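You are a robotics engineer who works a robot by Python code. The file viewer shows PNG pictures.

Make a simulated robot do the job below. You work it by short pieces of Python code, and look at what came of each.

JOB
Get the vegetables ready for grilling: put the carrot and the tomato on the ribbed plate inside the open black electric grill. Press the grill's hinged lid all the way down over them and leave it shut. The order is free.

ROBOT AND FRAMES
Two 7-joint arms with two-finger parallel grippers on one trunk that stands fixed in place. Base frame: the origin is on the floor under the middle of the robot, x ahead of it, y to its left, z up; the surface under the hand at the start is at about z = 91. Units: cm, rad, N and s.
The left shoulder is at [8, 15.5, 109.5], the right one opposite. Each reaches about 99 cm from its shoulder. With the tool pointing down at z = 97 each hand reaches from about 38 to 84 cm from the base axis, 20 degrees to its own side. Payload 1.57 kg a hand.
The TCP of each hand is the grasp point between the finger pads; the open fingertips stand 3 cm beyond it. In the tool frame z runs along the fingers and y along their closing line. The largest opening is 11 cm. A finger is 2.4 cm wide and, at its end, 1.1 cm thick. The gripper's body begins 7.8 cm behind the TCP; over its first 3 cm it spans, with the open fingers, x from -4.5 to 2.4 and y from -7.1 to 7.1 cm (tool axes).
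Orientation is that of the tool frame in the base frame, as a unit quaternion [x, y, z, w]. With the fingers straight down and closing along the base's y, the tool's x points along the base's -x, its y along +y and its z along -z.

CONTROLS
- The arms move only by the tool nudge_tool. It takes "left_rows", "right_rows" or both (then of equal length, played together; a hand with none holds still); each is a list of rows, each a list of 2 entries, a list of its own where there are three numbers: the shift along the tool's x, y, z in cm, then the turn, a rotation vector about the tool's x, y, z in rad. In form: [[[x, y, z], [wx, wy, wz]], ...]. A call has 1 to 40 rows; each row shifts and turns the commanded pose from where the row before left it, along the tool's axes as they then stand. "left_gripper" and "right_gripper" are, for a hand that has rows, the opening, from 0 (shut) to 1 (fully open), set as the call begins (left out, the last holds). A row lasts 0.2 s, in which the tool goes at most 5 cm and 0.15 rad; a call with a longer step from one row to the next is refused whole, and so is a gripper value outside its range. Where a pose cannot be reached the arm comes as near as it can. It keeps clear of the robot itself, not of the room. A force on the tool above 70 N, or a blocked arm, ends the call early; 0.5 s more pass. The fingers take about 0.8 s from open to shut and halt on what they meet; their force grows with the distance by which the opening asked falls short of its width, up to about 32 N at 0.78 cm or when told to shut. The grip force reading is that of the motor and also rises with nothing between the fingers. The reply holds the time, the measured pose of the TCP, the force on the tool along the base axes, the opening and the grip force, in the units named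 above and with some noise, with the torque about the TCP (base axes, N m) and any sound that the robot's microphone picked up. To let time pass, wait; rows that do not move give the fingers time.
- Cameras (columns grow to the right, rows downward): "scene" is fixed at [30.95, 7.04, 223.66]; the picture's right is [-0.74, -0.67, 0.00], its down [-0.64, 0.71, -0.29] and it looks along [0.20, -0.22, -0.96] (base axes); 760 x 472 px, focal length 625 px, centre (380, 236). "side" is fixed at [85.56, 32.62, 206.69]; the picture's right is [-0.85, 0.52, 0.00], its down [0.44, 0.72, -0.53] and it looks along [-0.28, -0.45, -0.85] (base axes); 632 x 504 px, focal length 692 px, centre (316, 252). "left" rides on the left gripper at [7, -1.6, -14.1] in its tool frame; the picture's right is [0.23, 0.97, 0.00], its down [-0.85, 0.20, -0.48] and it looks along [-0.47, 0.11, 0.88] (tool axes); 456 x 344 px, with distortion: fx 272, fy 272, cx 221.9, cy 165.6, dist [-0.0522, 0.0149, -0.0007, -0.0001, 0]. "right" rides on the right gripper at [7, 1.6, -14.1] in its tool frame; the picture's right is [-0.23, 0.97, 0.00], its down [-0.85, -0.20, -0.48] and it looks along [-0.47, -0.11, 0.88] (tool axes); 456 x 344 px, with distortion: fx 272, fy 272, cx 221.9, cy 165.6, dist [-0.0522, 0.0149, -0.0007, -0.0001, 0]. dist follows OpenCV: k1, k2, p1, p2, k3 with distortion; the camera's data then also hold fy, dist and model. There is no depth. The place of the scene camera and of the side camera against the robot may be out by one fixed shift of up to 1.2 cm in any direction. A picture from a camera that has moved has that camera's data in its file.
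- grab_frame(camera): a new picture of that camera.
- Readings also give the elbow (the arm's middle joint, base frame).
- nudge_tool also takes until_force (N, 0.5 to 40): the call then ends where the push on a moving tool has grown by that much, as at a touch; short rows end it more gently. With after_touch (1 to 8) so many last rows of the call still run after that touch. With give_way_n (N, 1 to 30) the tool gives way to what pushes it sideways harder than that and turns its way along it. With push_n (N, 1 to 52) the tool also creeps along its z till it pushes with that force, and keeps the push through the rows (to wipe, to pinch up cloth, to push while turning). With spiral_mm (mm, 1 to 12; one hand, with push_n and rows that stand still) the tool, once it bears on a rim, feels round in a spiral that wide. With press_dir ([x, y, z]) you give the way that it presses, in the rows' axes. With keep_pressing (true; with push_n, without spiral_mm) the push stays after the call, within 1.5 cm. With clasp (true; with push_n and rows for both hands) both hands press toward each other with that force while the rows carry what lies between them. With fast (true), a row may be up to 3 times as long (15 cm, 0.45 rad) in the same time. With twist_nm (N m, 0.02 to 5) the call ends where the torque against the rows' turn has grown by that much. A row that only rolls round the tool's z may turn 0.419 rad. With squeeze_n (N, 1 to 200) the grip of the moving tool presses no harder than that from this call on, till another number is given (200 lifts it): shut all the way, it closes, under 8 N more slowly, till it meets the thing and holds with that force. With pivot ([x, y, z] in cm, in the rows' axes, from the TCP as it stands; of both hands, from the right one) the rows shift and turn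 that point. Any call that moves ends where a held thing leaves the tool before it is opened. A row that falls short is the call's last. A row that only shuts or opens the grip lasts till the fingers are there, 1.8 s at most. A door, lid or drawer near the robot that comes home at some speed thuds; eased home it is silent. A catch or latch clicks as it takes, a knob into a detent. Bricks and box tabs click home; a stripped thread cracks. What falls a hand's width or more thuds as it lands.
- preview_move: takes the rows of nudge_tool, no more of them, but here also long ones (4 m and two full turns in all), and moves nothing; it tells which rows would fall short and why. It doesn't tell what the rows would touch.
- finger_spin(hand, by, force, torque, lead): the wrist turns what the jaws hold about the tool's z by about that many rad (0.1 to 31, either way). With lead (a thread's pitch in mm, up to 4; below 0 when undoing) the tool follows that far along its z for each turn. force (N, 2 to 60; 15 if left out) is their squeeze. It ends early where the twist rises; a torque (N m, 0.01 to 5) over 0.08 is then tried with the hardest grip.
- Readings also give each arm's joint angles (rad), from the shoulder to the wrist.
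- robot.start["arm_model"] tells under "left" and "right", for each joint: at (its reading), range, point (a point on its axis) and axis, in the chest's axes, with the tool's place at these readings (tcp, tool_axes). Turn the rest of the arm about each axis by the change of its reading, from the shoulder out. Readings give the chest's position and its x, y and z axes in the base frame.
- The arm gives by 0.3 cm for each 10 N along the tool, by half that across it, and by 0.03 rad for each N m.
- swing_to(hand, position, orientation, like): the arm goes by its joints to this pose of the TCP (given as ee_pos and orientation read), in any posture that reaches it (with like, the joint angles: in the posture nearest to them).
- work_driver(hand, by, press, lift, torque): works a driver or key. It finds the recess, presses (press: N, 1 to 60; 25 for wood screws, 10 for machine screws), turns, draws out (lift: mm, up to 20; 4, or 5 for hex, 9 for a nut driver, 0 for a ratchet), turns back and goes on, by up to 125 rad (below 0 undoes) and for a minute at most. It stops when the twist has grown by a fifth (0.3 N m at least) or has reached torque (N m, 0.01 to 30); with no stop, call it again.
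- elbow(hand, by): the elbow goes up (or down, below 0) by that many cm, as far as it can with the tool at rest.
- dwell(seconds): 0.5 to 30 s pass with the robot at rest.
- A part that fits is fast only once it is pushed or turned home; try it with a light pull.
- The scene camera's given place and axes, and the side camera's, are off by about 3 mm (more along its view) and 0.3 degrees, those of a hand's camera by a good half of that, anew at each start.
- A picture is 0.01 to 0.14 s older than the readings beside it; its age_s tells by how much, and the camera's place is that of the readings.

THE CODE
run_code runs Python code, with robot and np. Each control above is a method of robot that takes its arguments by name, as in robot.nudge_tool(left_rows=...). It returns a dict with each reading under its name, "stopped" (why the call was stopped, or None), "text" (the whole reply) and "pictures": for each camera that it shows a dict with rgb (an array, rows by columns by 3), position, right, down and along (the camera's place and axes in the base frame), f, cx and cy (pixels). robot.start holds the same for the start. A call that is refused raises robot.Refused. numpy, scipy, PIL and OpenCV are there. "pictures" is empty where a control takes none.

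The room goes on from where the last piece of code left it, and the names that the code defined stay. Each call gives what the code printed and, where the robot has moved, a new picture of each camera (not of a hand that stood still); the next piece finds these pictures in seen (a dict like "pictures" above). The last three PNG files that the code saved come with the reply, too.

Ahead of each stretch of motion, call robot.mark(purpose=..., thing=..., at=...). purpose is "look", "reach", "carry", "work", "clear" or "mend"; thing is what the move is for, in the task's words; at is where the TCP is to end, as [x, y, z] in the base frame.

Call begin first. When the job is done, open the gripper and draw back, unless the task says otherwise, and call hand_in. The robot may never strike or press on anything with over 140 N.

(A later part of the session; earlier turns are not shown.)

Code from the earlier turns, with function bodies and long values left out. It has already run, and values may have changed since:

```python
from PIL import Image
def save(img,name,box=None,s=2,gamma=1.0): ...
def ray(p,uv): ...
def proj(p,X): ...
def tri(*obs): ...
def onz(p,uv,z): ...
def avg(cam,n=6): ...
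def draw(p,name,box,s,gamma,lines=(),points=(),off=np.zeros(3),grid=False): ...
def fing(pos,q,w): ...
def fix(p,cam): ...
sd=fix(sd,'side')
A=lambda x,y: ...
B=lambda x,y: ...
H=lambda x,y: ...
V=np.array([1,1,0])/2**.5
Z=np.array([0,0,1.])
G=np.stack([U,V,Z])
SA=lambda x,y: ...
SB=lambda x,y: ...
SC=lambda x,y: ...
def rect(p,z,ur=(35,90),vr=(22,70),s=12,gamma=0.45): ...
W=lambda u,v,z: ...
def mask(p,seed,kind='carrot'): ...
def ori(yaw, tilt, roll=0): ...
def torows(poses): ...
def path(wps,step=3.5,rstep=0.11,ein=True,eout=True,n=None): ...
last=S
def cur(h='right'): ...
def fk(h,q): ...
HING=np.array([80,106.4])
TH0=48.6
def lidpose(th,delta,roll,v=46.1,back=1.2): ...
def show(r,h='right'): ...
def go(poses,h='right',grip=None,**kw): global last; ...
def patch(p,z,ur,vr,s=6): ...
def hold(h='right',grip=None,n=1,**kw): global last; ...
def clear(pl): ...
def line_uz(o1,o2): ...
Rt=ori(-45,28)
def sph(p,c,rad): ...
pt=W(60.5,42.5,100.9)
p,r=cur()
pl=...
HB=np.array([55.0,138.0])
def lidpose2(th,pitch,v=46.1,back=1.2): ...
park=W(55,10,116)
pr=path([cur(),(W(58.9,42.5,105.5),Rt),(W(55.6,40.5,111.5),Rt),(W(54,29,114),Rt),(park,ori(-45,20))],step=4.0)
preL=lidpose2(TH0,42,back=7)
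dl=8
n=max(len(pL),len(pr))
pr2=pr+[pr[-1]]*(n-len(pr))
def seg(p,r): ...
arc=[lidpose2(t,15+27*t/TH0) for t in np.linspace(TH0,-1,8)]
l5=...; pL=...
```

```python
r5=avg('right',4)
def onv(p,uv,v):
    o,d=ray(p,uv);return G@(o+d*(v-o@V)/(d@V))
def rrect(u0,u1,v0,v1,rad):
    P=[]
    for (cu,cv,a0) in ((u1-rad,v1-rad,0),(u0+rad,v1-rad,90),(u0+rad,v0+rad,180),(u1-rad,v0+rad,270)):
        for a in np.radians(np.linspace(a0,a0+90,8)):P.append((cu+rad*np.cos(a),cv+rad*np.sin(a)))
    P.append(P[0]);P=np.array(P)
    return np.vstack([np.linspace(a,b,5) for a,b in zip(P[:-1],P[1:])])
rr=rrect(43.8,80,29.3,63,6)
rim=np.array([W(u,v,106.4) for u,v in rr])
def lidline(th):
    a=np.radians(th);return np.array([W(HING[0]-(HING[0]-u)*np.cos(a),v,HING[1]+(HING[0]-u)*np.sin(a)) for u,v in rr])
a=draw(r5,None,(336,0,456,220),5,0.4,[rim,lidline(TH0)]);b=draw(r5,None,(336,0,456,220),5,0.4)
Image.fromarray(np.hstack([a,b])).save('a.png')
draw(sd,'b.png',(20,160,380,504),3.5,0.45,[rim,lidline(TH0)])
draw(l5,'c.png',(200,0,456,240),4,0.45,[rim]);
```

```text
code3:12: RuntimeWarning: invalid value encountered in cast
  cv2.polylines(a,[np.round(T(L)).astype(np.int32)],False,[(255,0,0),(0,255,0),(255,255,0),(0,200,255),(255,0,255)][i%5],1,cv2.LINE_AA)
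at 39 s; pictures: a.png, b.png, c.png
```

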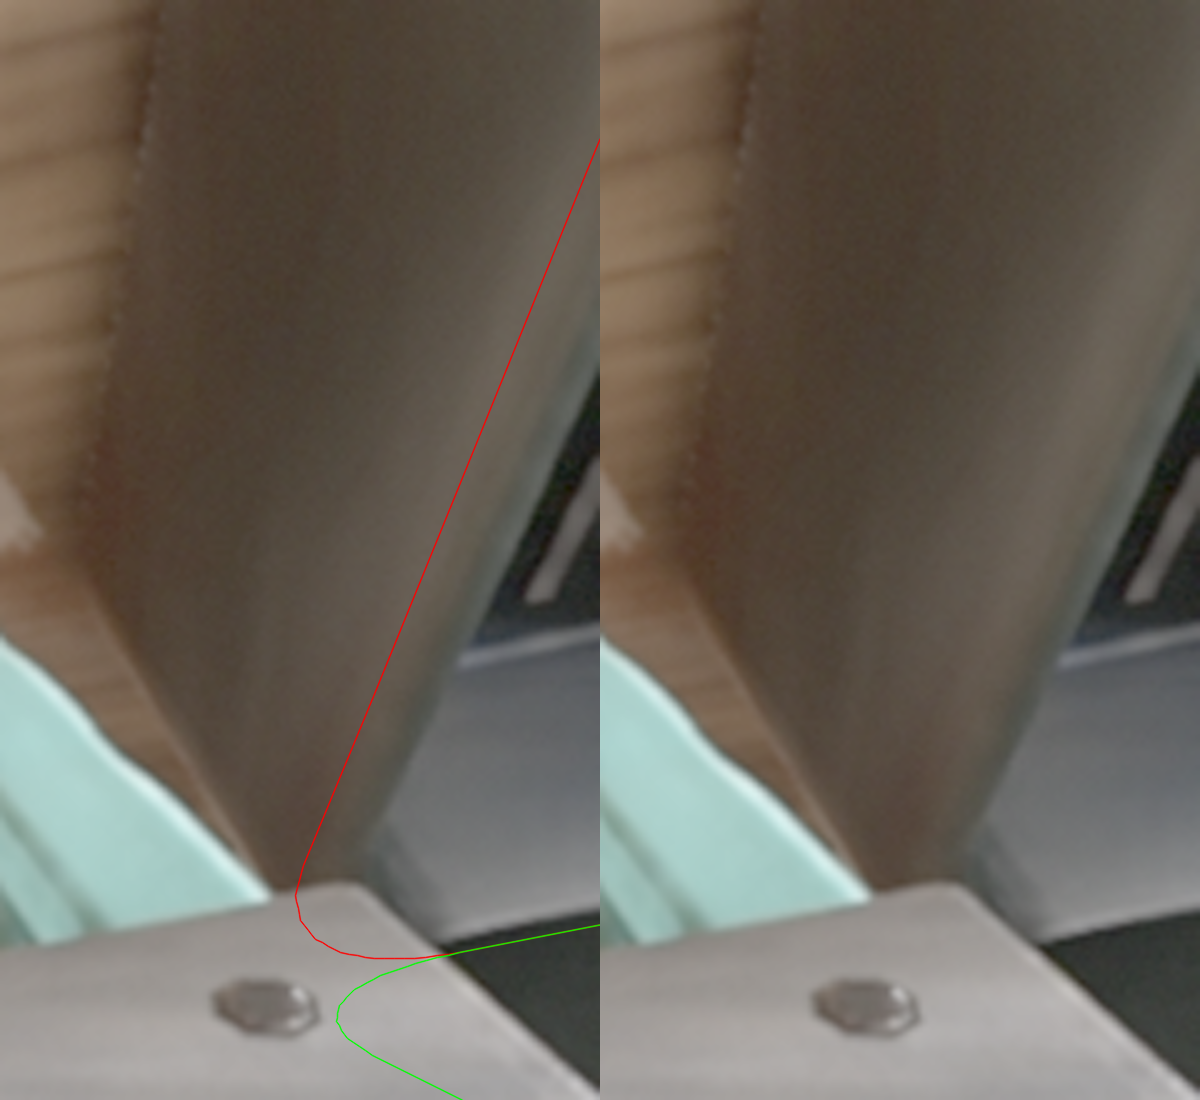

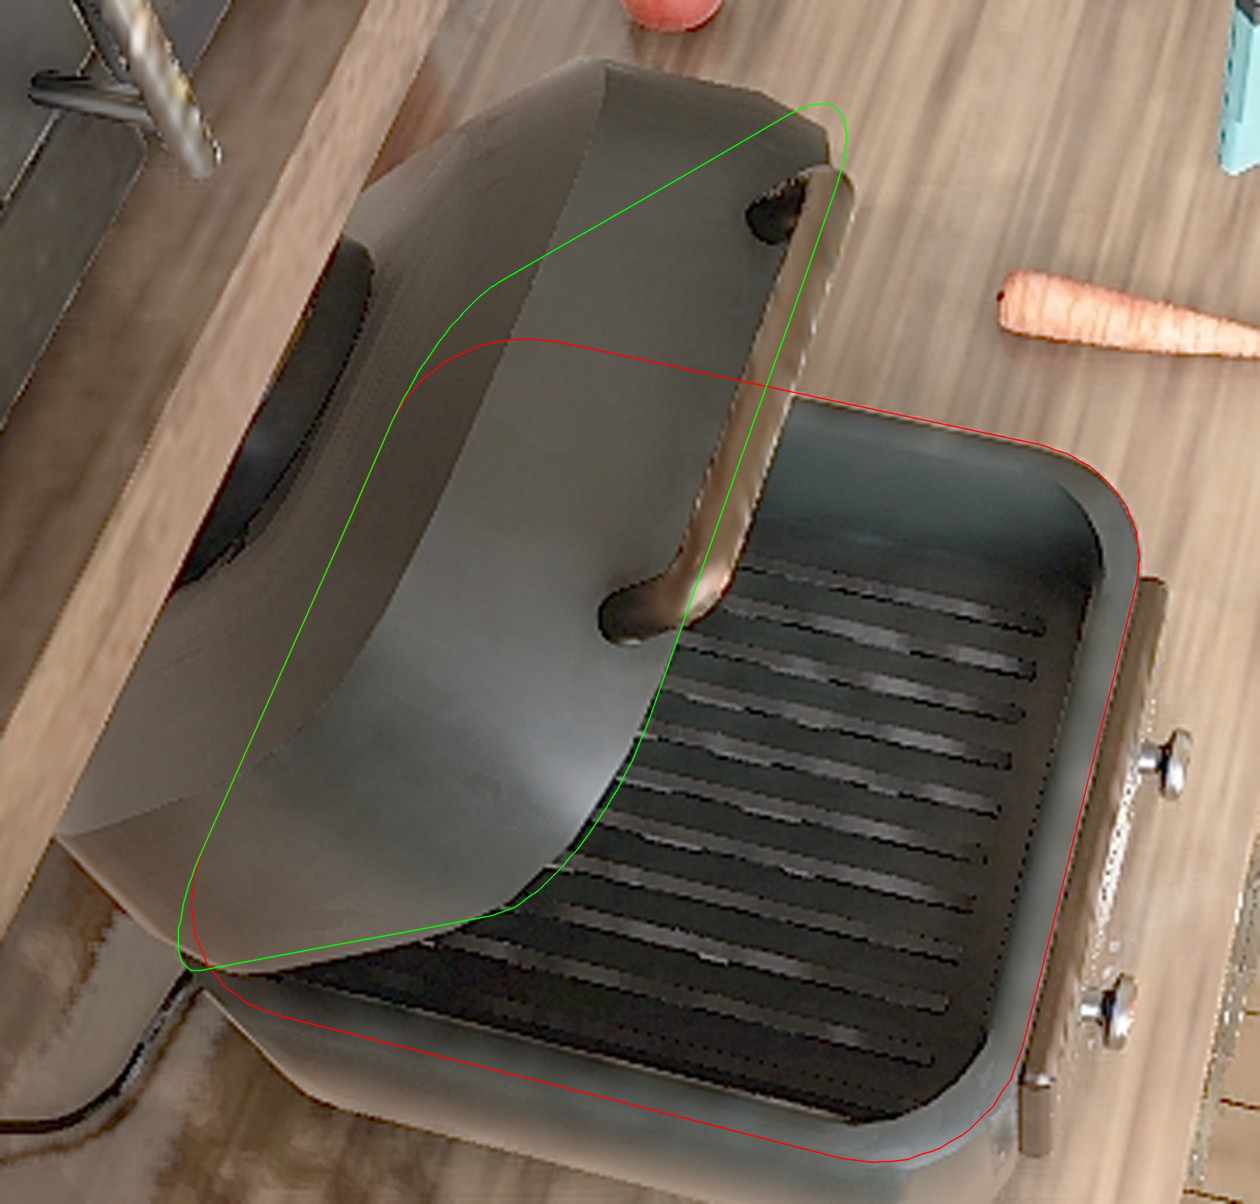

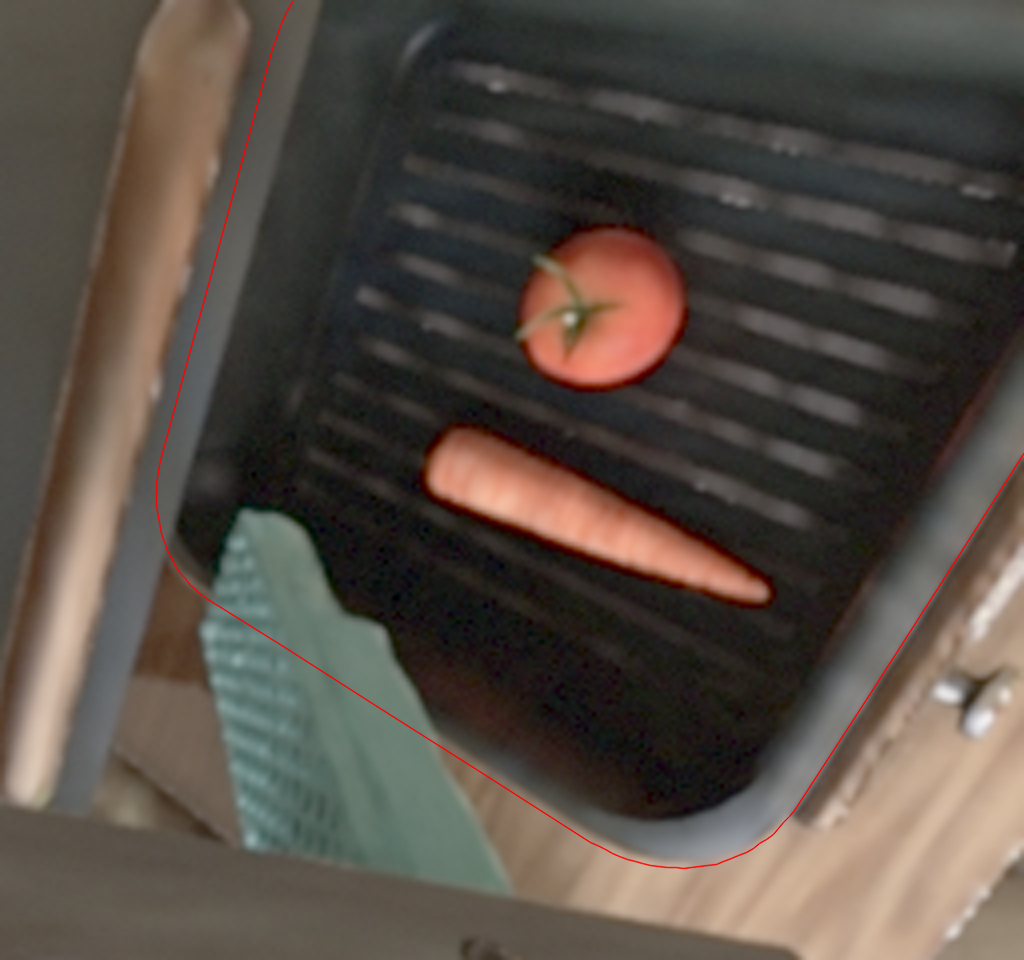

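```python
HB=np.array([54.9,138.1]);HING=np.array([79.7,106.4]);TH0=48.9
gl=lidpose2(TH0,42,v=46.0,back=0.6)
robot.mark(purpose='reach',thing="grill's lid",at=gl[0].tolist())
go(path([cur('left'),gl],step=2.2),'left',grip=0.32)
hold('left',grip=0,squeeze_n=8)
pit=lambda t:15+27*t/TH0
if last['stopped'] is None and 1.2<last['left_gripper_width']<2.4 and np.linalg.norm(last['left_ft_force'])<8:
    robot.mark(purpose='work',thing="grill's lid",at=lidpose2(0,15,46.0,0.6)[0].tolist())
    ths=[TH0,48,46.3,44,41.5,39,36.8,35.2,34.4]
    go([cur('left')]+[lidpose2(t,pit(t),46.0,0.6) for t in ths[1:]],'left')
    print(G@lidpose2(34.4,pit(34.4),46.0,0.6)[0])
```

```text
t 40.1 stopped None pos [ 70.98  -5.82 138.52] uvz [ 54.31  46.08 138.52] F [0.0, 0.4, 0.3] T [0.01, 0.01, -0.01] w 3.51 g 0.1 q [-0.291, 0.384, 0.017, 1.051, 0.272, 1.019, 0.988] el [25.43, 15.93, 144.84]
   left joints allow a turn about the tool's z of [4.363, -2.094]
t 42.2 stopped None pos [ 70.98  -5.81 138.47] uvz [ 54.3   46.08 138.47] F [-1.5, 1.3, -0.4] T [-0.01, -0.04, -0.04] w 1.79 g 8.9 q [-0.291, 0.382, 0.017, 1.052, 0.269, 1.021, 0.983] el [25.38, 15.82, 144.85]
   left_mean force [-0.89, 0.47, -0.38]
   right_mean force [0.0, 0.01, 0.1]
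   left joints allow a turn about the tool's z of [4.363, -2.094]
t 44.3 stopped None pos [ 65.93  -0.79 131.38] uvz [ 47.18  46.06 131.38] F [-0.3, 1.0, 3.0] T [0.0, -0.1, 0.01] w 1.78 g 9.2 q [-0.087, 0.136, 0.098, 1.653, 0.649, 0.653, 0.524] el [17.23, 20.31, 147.58]
   left joints allow a turn about the tool's z of [3.665, -2.443]
[ 47.26  46.   131.22]
at 44 s; pictures: scene, left, side
```

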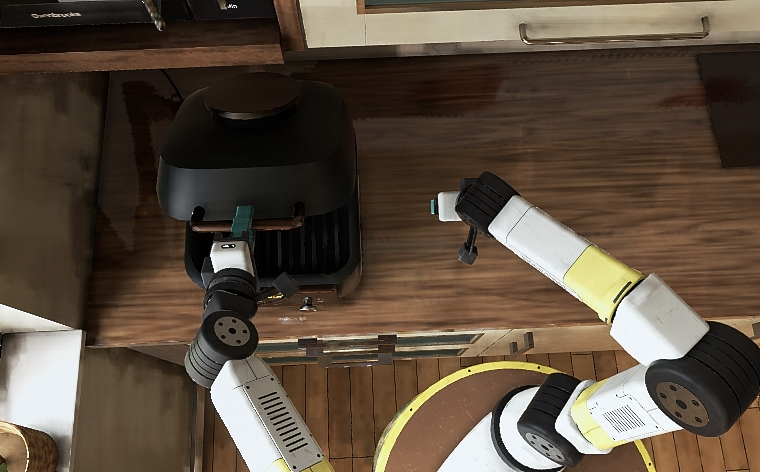

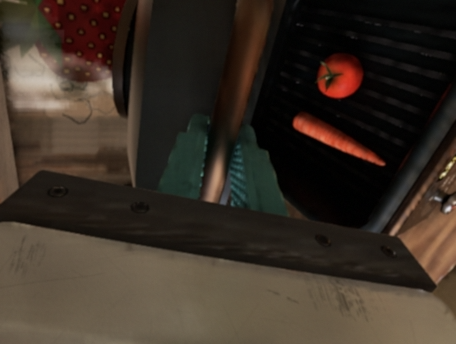

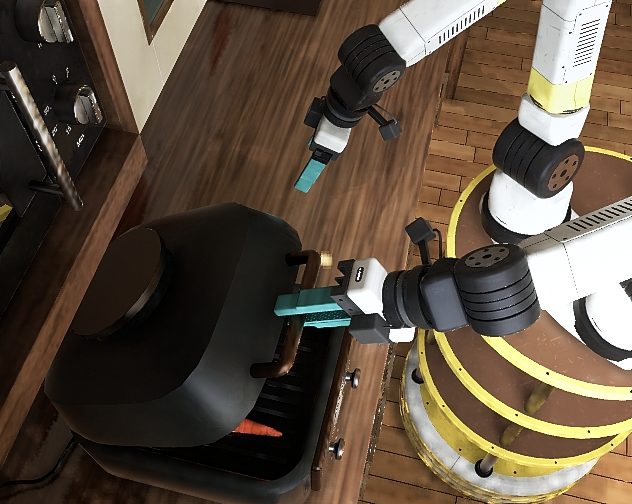

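```python
robot.mark(purpose='work',thing="grill's lid",at=lidpose2(0,15,46.0,0.6)[0].tolist())
LP=lambda t:lidpose2(t,pit(t),46.0,0.6)
ths=[34.4,33.4,31.5,29,26.3,23.6,20.9,18.2,15.5,12.8,10.2,8,6.2,4.9,4.0]
go([LP(t) for t in ths],'left');print(G@LP(4)[0])
if last['stopped'] is None and np.linalg.norm(last['left_ft_force'])<14:
    ths=[4.0,3.4,2.8,2.2,1.7,1.2,0.8,0.4,0,-0.3,-0.6,-0.9,-1.2,-1.5,-1.8,-2.1]
    go([LP(t) for t in ths],'left',until_force=12)
    print(last['text'])
```

```text
t 47.5 stopped None pos [ 60.34   4.77 111.55] uvz [ 39.29  46.04 111.55] F [3.4, 0.9, 1.1] T [-0.07, -0.05, 0.02] w 1.77 g 9.0 q [0.178, 0.25, 0.07, 2.314, 1.972, 0.829, -1.126] el [21.32, 23.23, 145.95]
   left joints allow a turn about the tool's z of [1.92, -4.189]
[ 39.18  46.   111.53]
t 49.9 stopped stopped in row 10 (left hand): the force on the tool changed by as much as was asked; the commanded pose now lies on the row's line, as far along as the tool got pos [ 60.08   5.03 109.26] uvz [ 38.93  46.04 109.26] F [1.5, 0.0, 0.4] T [-0.07, -0.05, 0.05] w 1.77 g 8.9 q [0.19, 0.323, 0.058, 2.342, 2.044, 0.923, -1.251] el [23.8, 24.11, 144.62]
   left joints allow a turn about the tool's z of [1.745, -4.363]
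   stopped in row 10 (left hand) the force on the tool changed by as much as was asked; the commanded pose now lies on the row's line, as far along as the tool got
time: 49.9
left_ee_pos: [60.08, 5.03, 109.26]
left_orientation: [-0.306, 0.73, -0.563, 0.236]
left_ft_force: [1.5, 0.0, 0.4]
left_ft_torque: [-0.07, -0.05, 0.05]
left_gripper_width: 1.77
left_grasp_force: 8.9
left_joint angles: [0.19, 0.323, 0.058, 2.342, 2.044, 0.923, -1.251]
left_elbow: [23.8, 24.11, 144.62]
right_ee_pos: [45.61, -31.8, 115.74]
right_orientation: [0.376, 0.91, -0.065, 0.161]
right_ft_force: [0.1, 0.6, -0.2]
right_ft_torque: [0.05, 0.03, 0.03]
right_gripper_width: 8.59
right_grasp_force: 0.0
right_joint angles: [-0.075, -0.15, -0.225, 2.084, -0.487, 0.932, 0.853]
right_elbow: [5.59, -22.83, 148.34]
left joints allow a turn about the tool's z of: [1.745, -4.363]
chest position: [8.28, 0.04, 109.49]
chest axes: [[1.0, 0.0, -0.0025], [0.0, 1.0, 0.0001], [0.0025, -0.0001, 1.0]]
stopped in row 10 (left hand): the force on the tool changed by as much as was asked; the commanded pose now lies on the row's line, as far along as the tool got
at 50 s; pictures: scene, left, side
```

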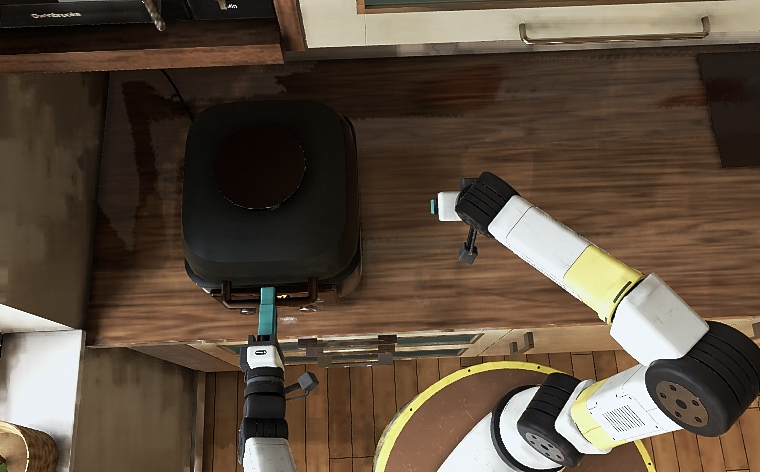

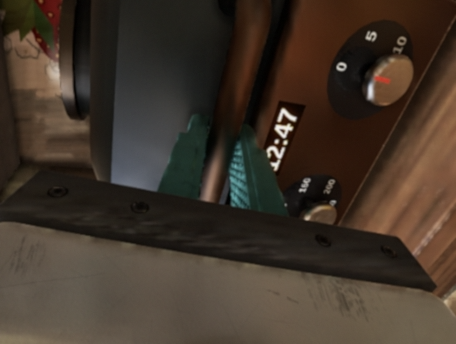

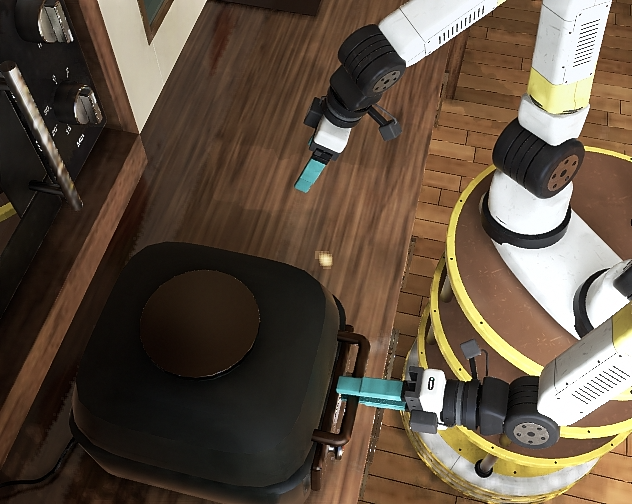

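```python
l6=avg('left',5);sd6=fix(avg('side',3),'side');sc6=fix(avg('scene',3),'scene');r6=avg('right',4)
front=[np.array([W(43.8,v,z) for v in np.linspace(35,57,8)]) for z in (106.4,107.4)]
a=draw(l6,None,(180,0,340,160),4.5,0.4,front);b=draw(l6,None,(180,0,340,160),4.5,0.4)
Image.fromarray(np.hstack([a,b])).save('a.png')
a=draw(sd6,None,(50,330,400,504),4,0.45);b=draw(sc6,None,(170,220,370,330),7,0.45)
Image.fromarray(np.vstack([a,b])).save('b.png')
a=draw(r6,None,(336,0,456,220),5,0.4);b=draw(r5,None,(336,0,456,220),5,0.4)
Image.fromarray(np.hstack([a,b])).save('c.png')
print(G@LP(0)[0])
```

```text
[ 38.93  46.   108.71]
at 50 s; pictures: a.png, b.png, c.png
```

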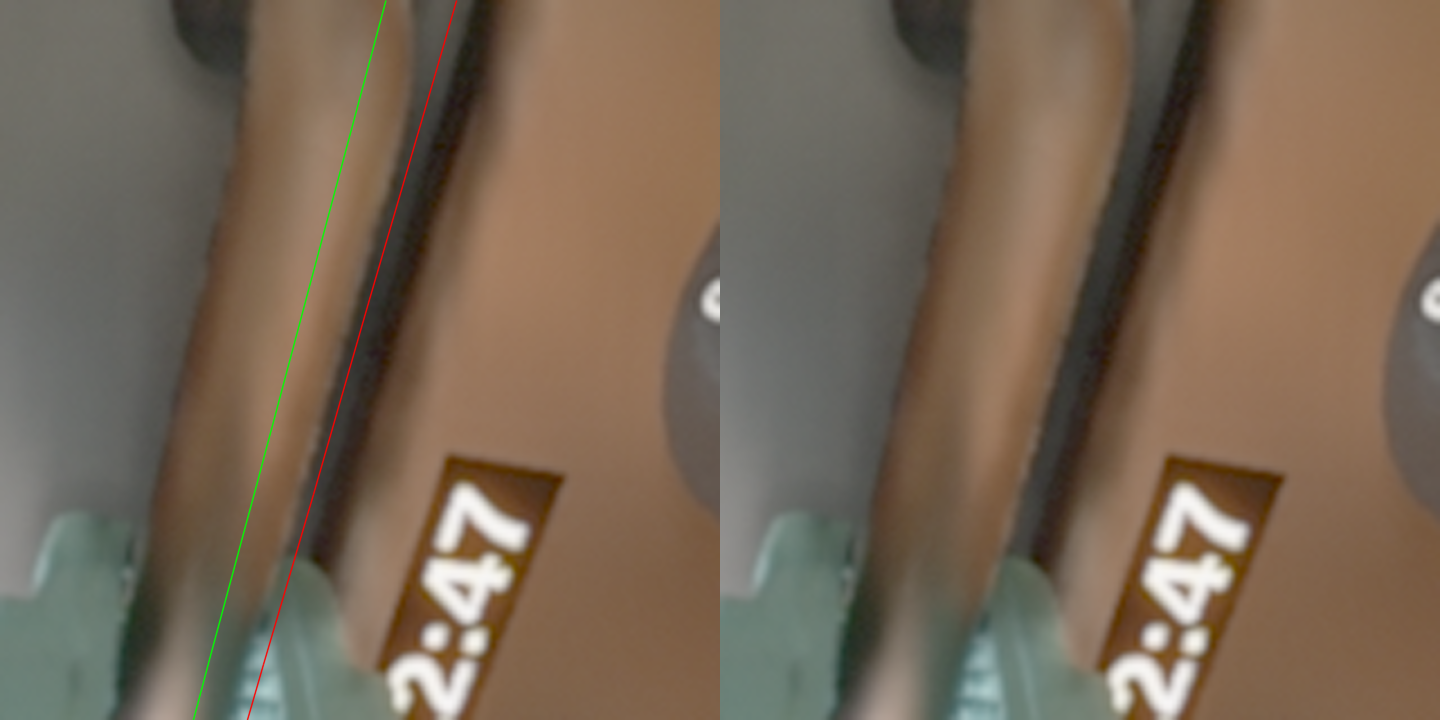

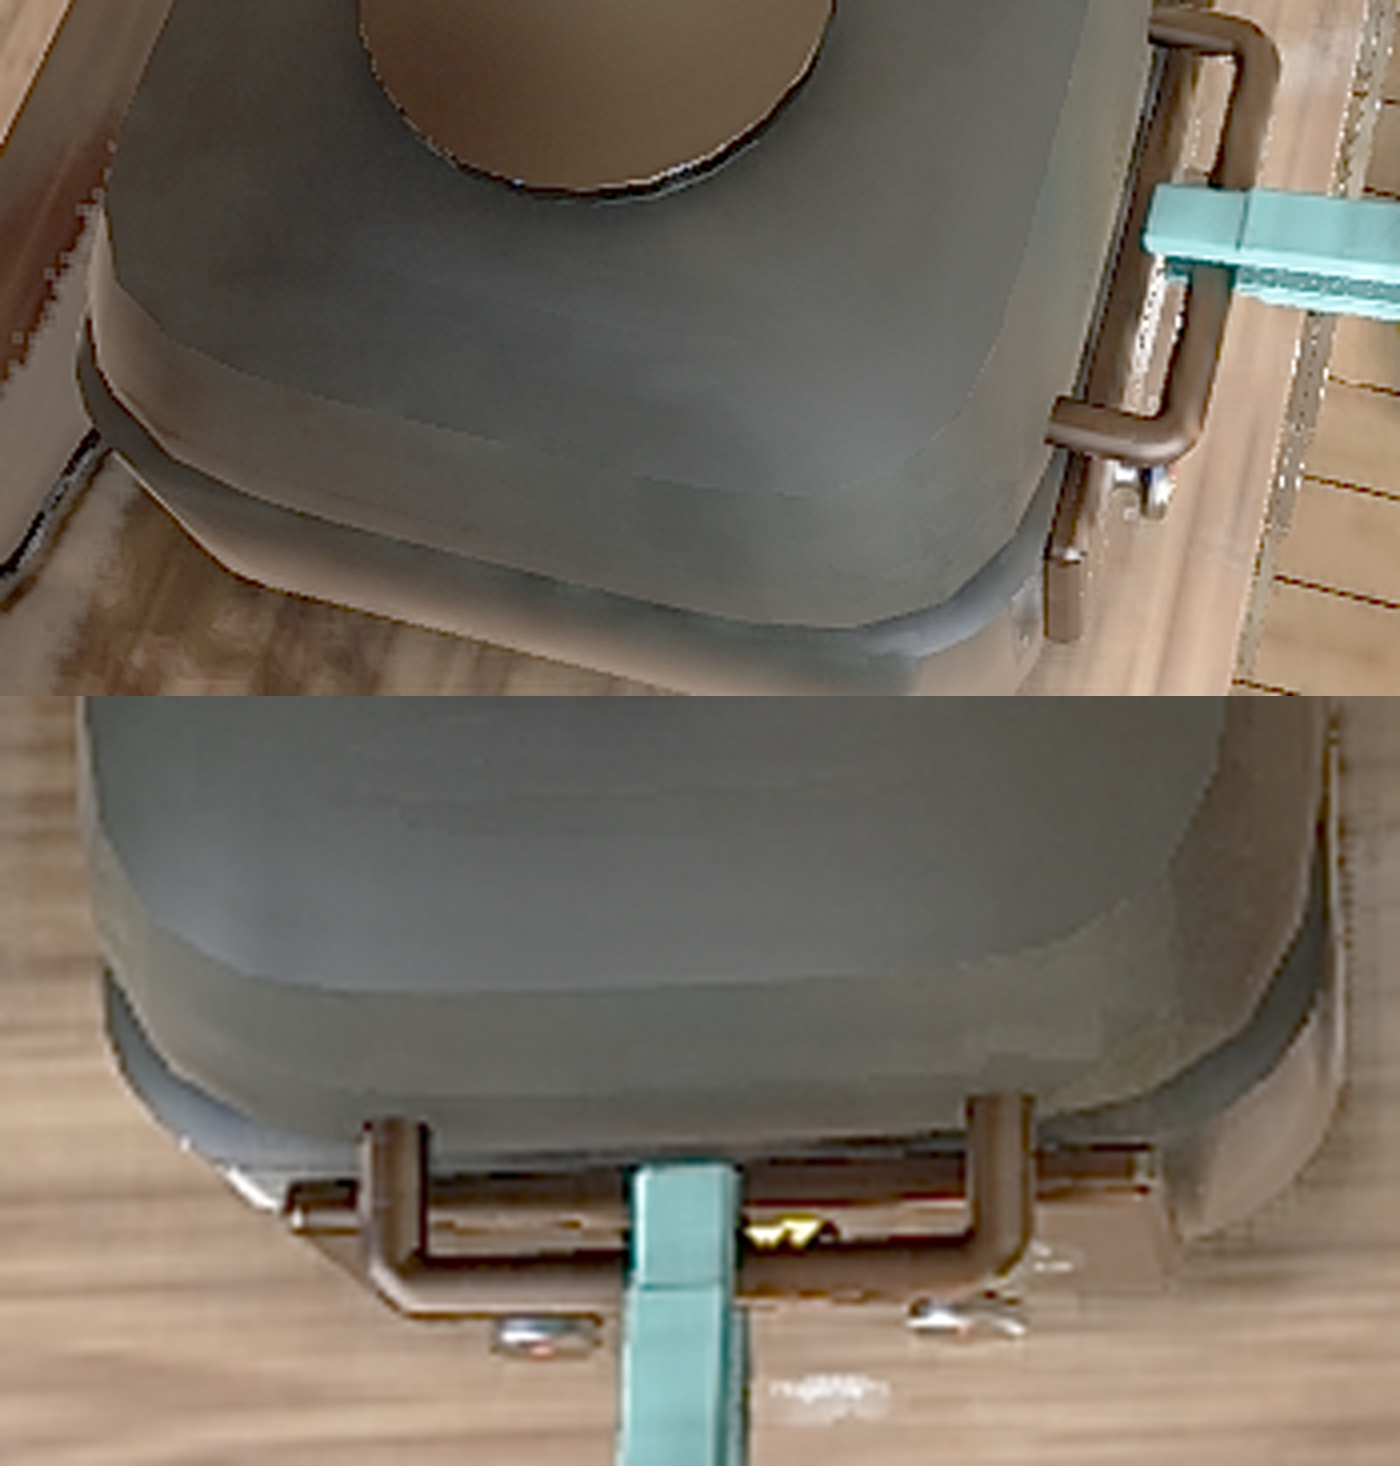

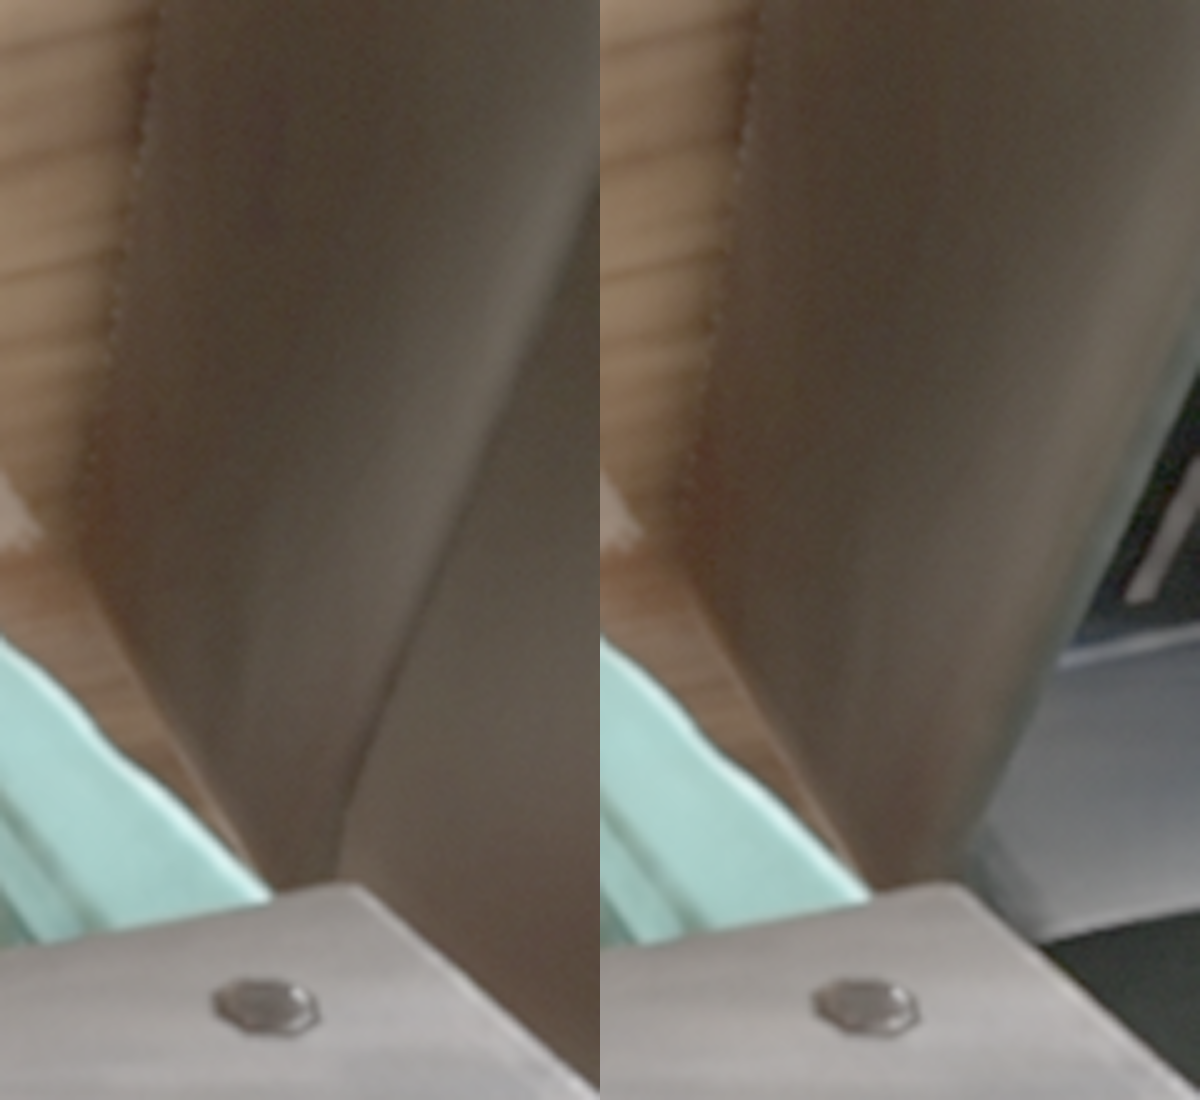

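```python
p,r=cur('left')
robot.mark(purpose='work',thing="grill's lid",at=(p-0.5*Z).tolist())
go([(p-d*Z,r) for d in (0,0.2,0.38,0.52,0.52,0.52)],'left');
```

```text
t 50.9 stopped None pos [ 60.08   5.03 109.24] uvz [ 38.93  46.04 109.24] F [1.8, 1.0, 14.1] T [-0.15, -0.02, 0.1] w 1.77 g 9.3 q [0.194, 0.332, 0.058, 2.34, 2.04, 0.937, -1.257] el [24.36, 24.17, 144.37]
   left_mean force [2.04, 1.4, 14.23]
   right_mean force [-0.03, 0.37, 0.13]
   left joints allow a turn about the tool's z of [1.745, -4.363]
at 51 s; pictures: scene, side
```

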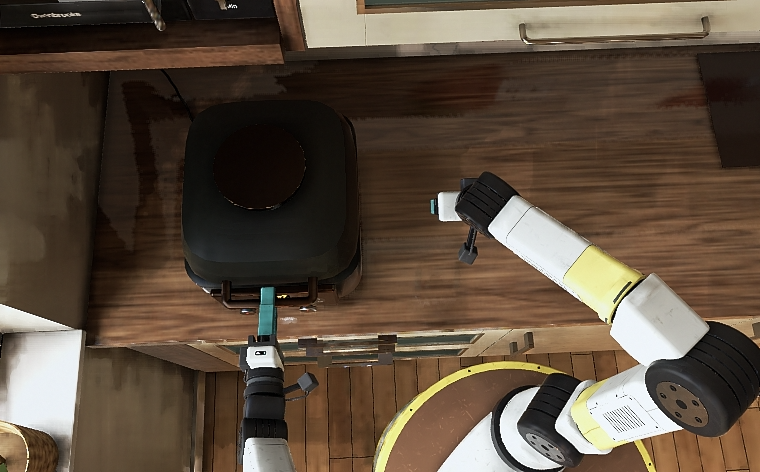

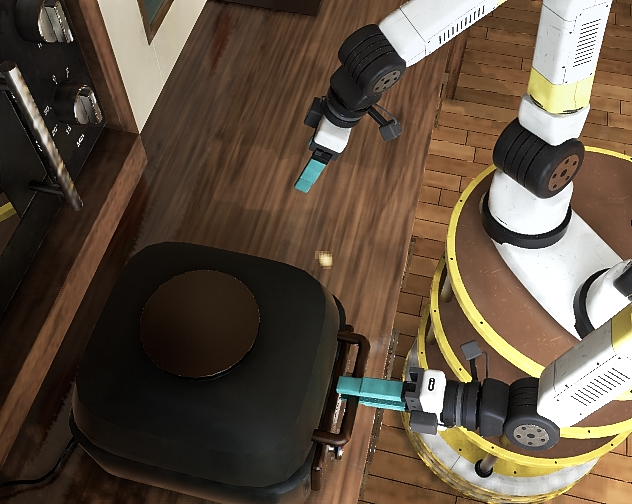

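```python
p,r=cur('left');zl=r.apply([0,0,1]);endp=W(28.5,46,119)
pl=path([(p,r),(p-5.5*zl,r),(endp,ori(-45,62,-90))],step=3)
t=robot.preview_move(left_rows=torows(pl))['text'];print(t)
if 'every row' in t:
    robot.mark(purpose='clear',thing="grill's lid",at=endp.tolist())
    go([(p+d*Z,r) for d in (0,0.15,0.3,0.4)],'left',grip=0.42)
    if last['left_gripper_width']>3.5:
        go(pl,'left')
        l7=avg('left',4);sd7=fix(avg('side',3),'side');r7=avg('right',3)
        draw(l7,'a.png',(0,0,456,260),3,0.45)
        a=draw(sd7,None,(50,330,400,504),4,0.45);b=draw(sd6,None,(50,330,400,504),4,0.45)
        Image.fromarray(np.vstack([a,b])).save('b.png')
```

```text
every row is in reach
t 51.9 stopped None pos [ 59.93   4.79 109.03] uvz [ 38.99  45.76 109.03] F [0.2, 0.8, 0.3] T [-0.01, 0.01, 0.0] w 4.61 g 0.0 q [0.19, 0.326, 0.058, 2.346, 2.04, 0.929, -1.258] el [24.07, 24.37, 144.3]
   left joints allow a turn about the tool's z of [1.745, -4.363]
t 54.7 stopped None pos [ 52.73  12.06 118.96] uvz [ 28.76  45.81 118.96] F [0.5, -0.1, -0.7] T [0.03, -0.01, 0.02] w 4.61 g 0.2 q [0.276, -0.105, 0.005, 2.285, 1.278, 0.792, -0.433] el [8.07, 21.98, 148.5]
   left joints allow a turn about the tool's z of [2.443, -3.316]
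at 55 s; pictures: scene, left, side, a.png, b.png
```

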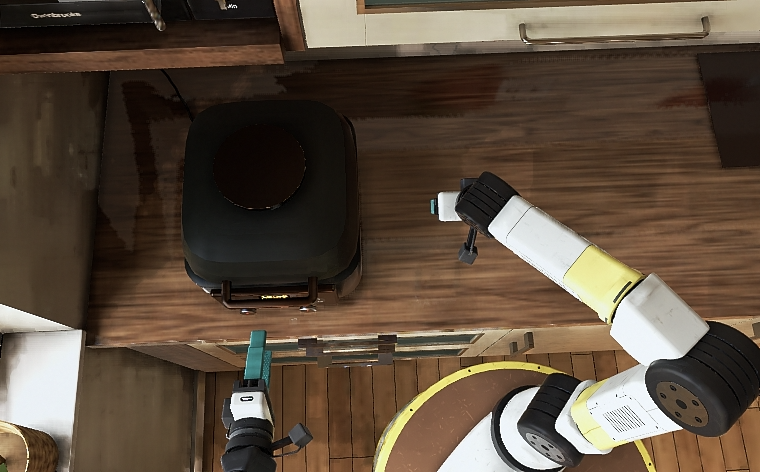

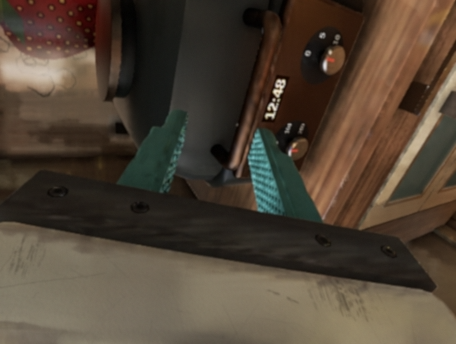

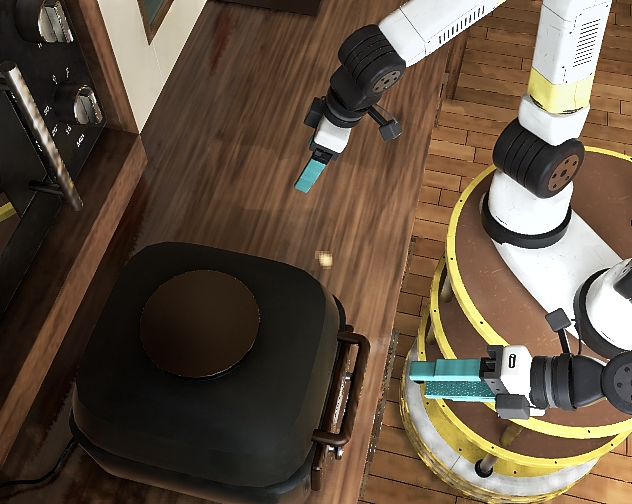

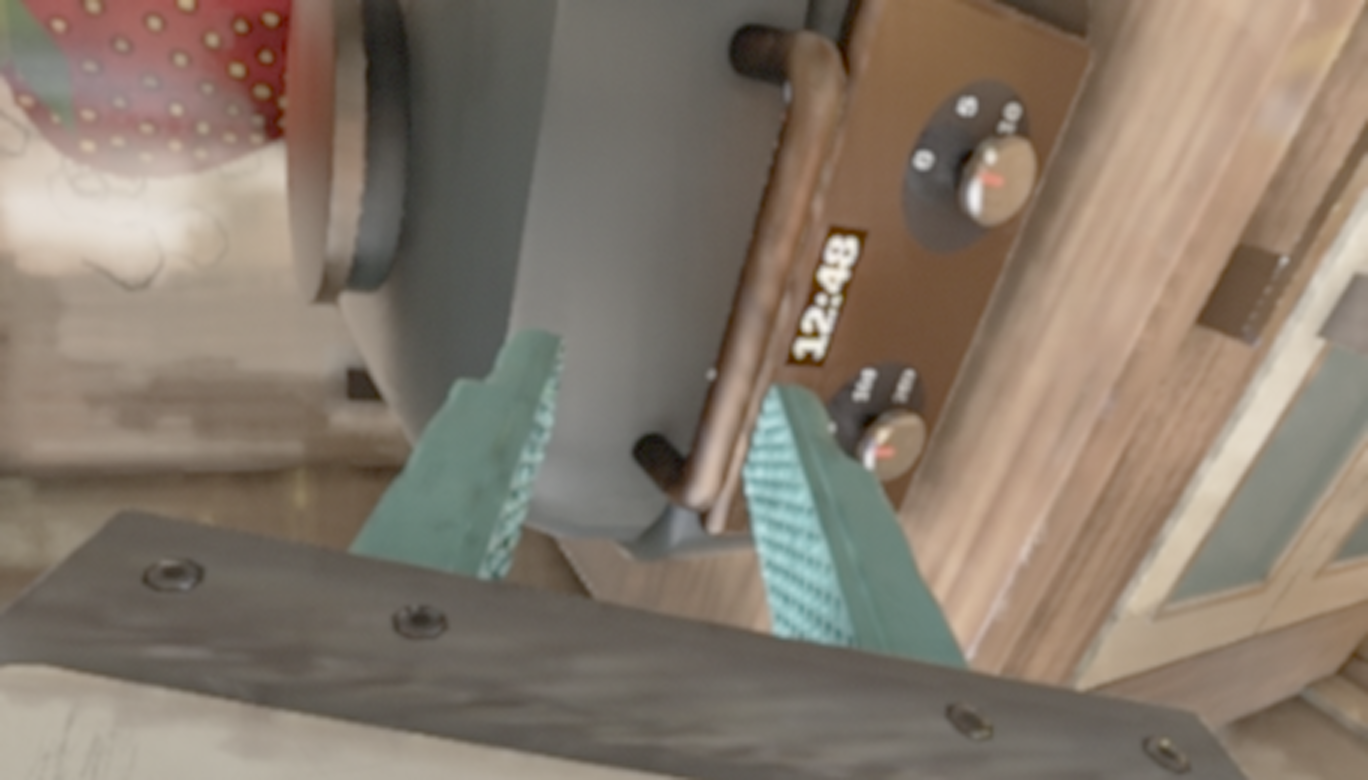

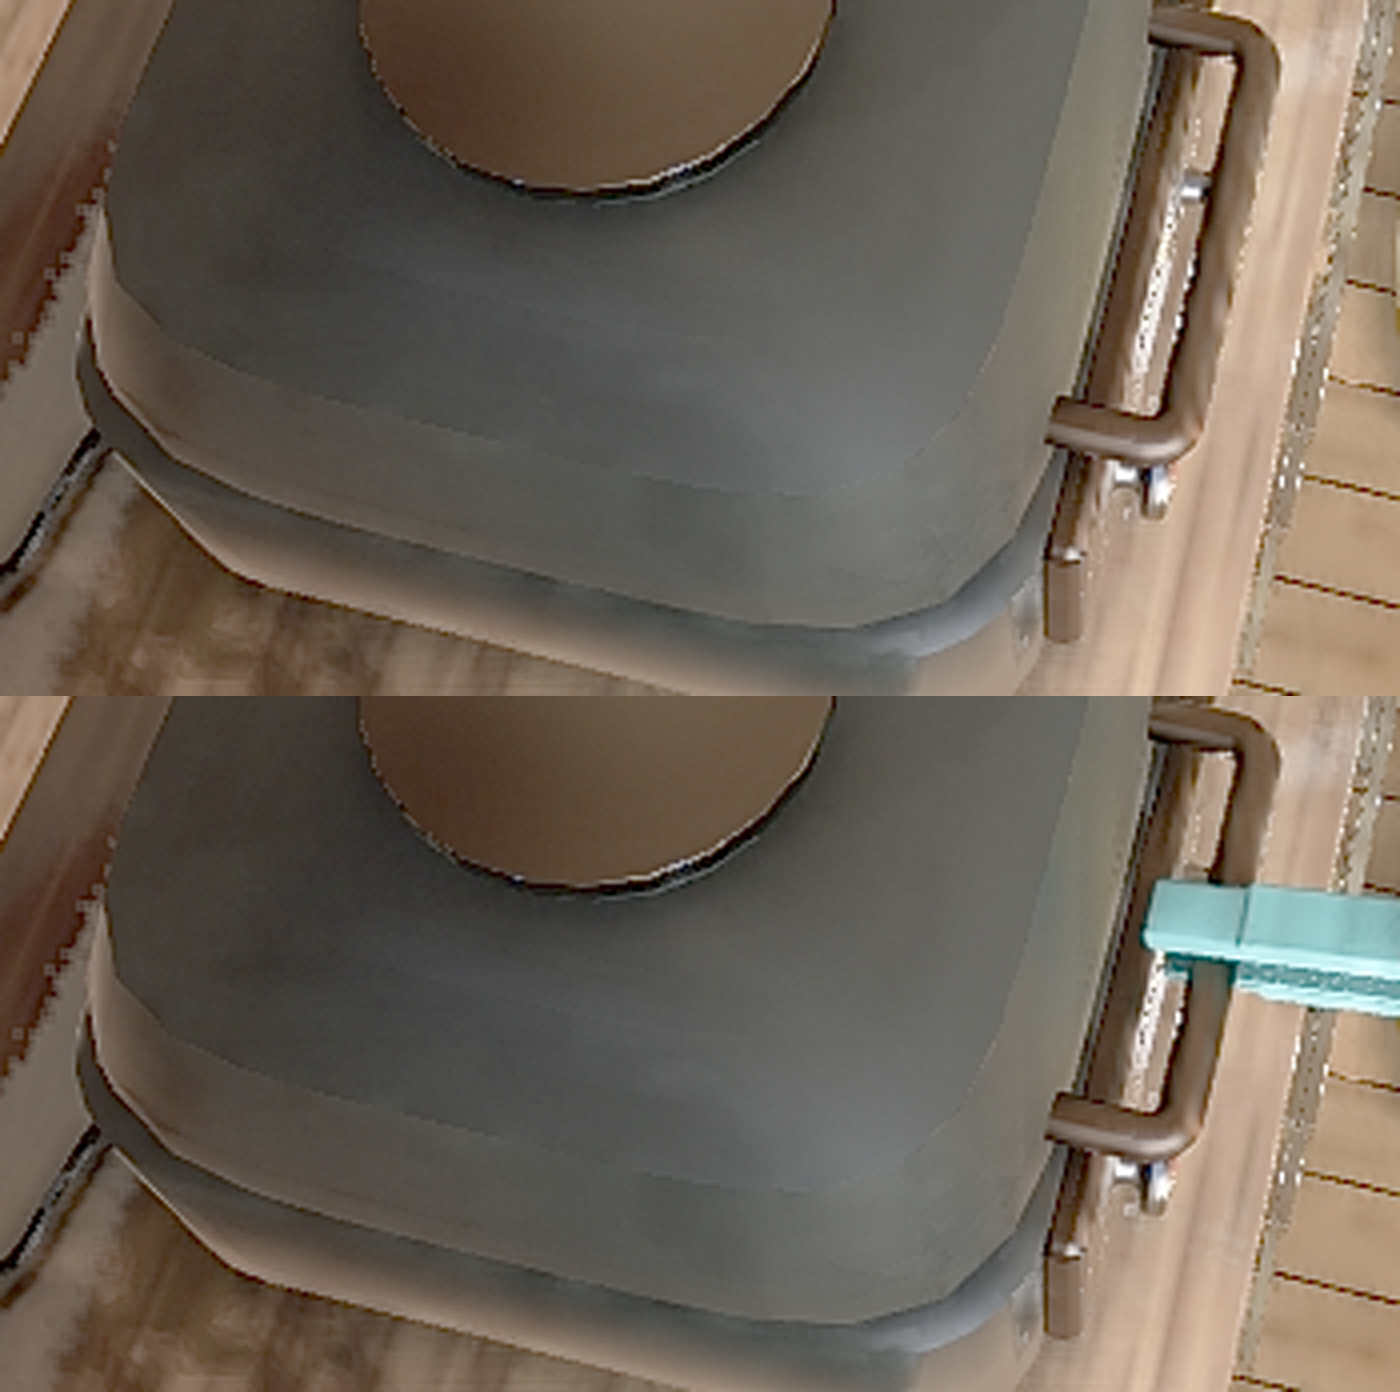

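Request:
hand_in()

```text
Handed in.
```

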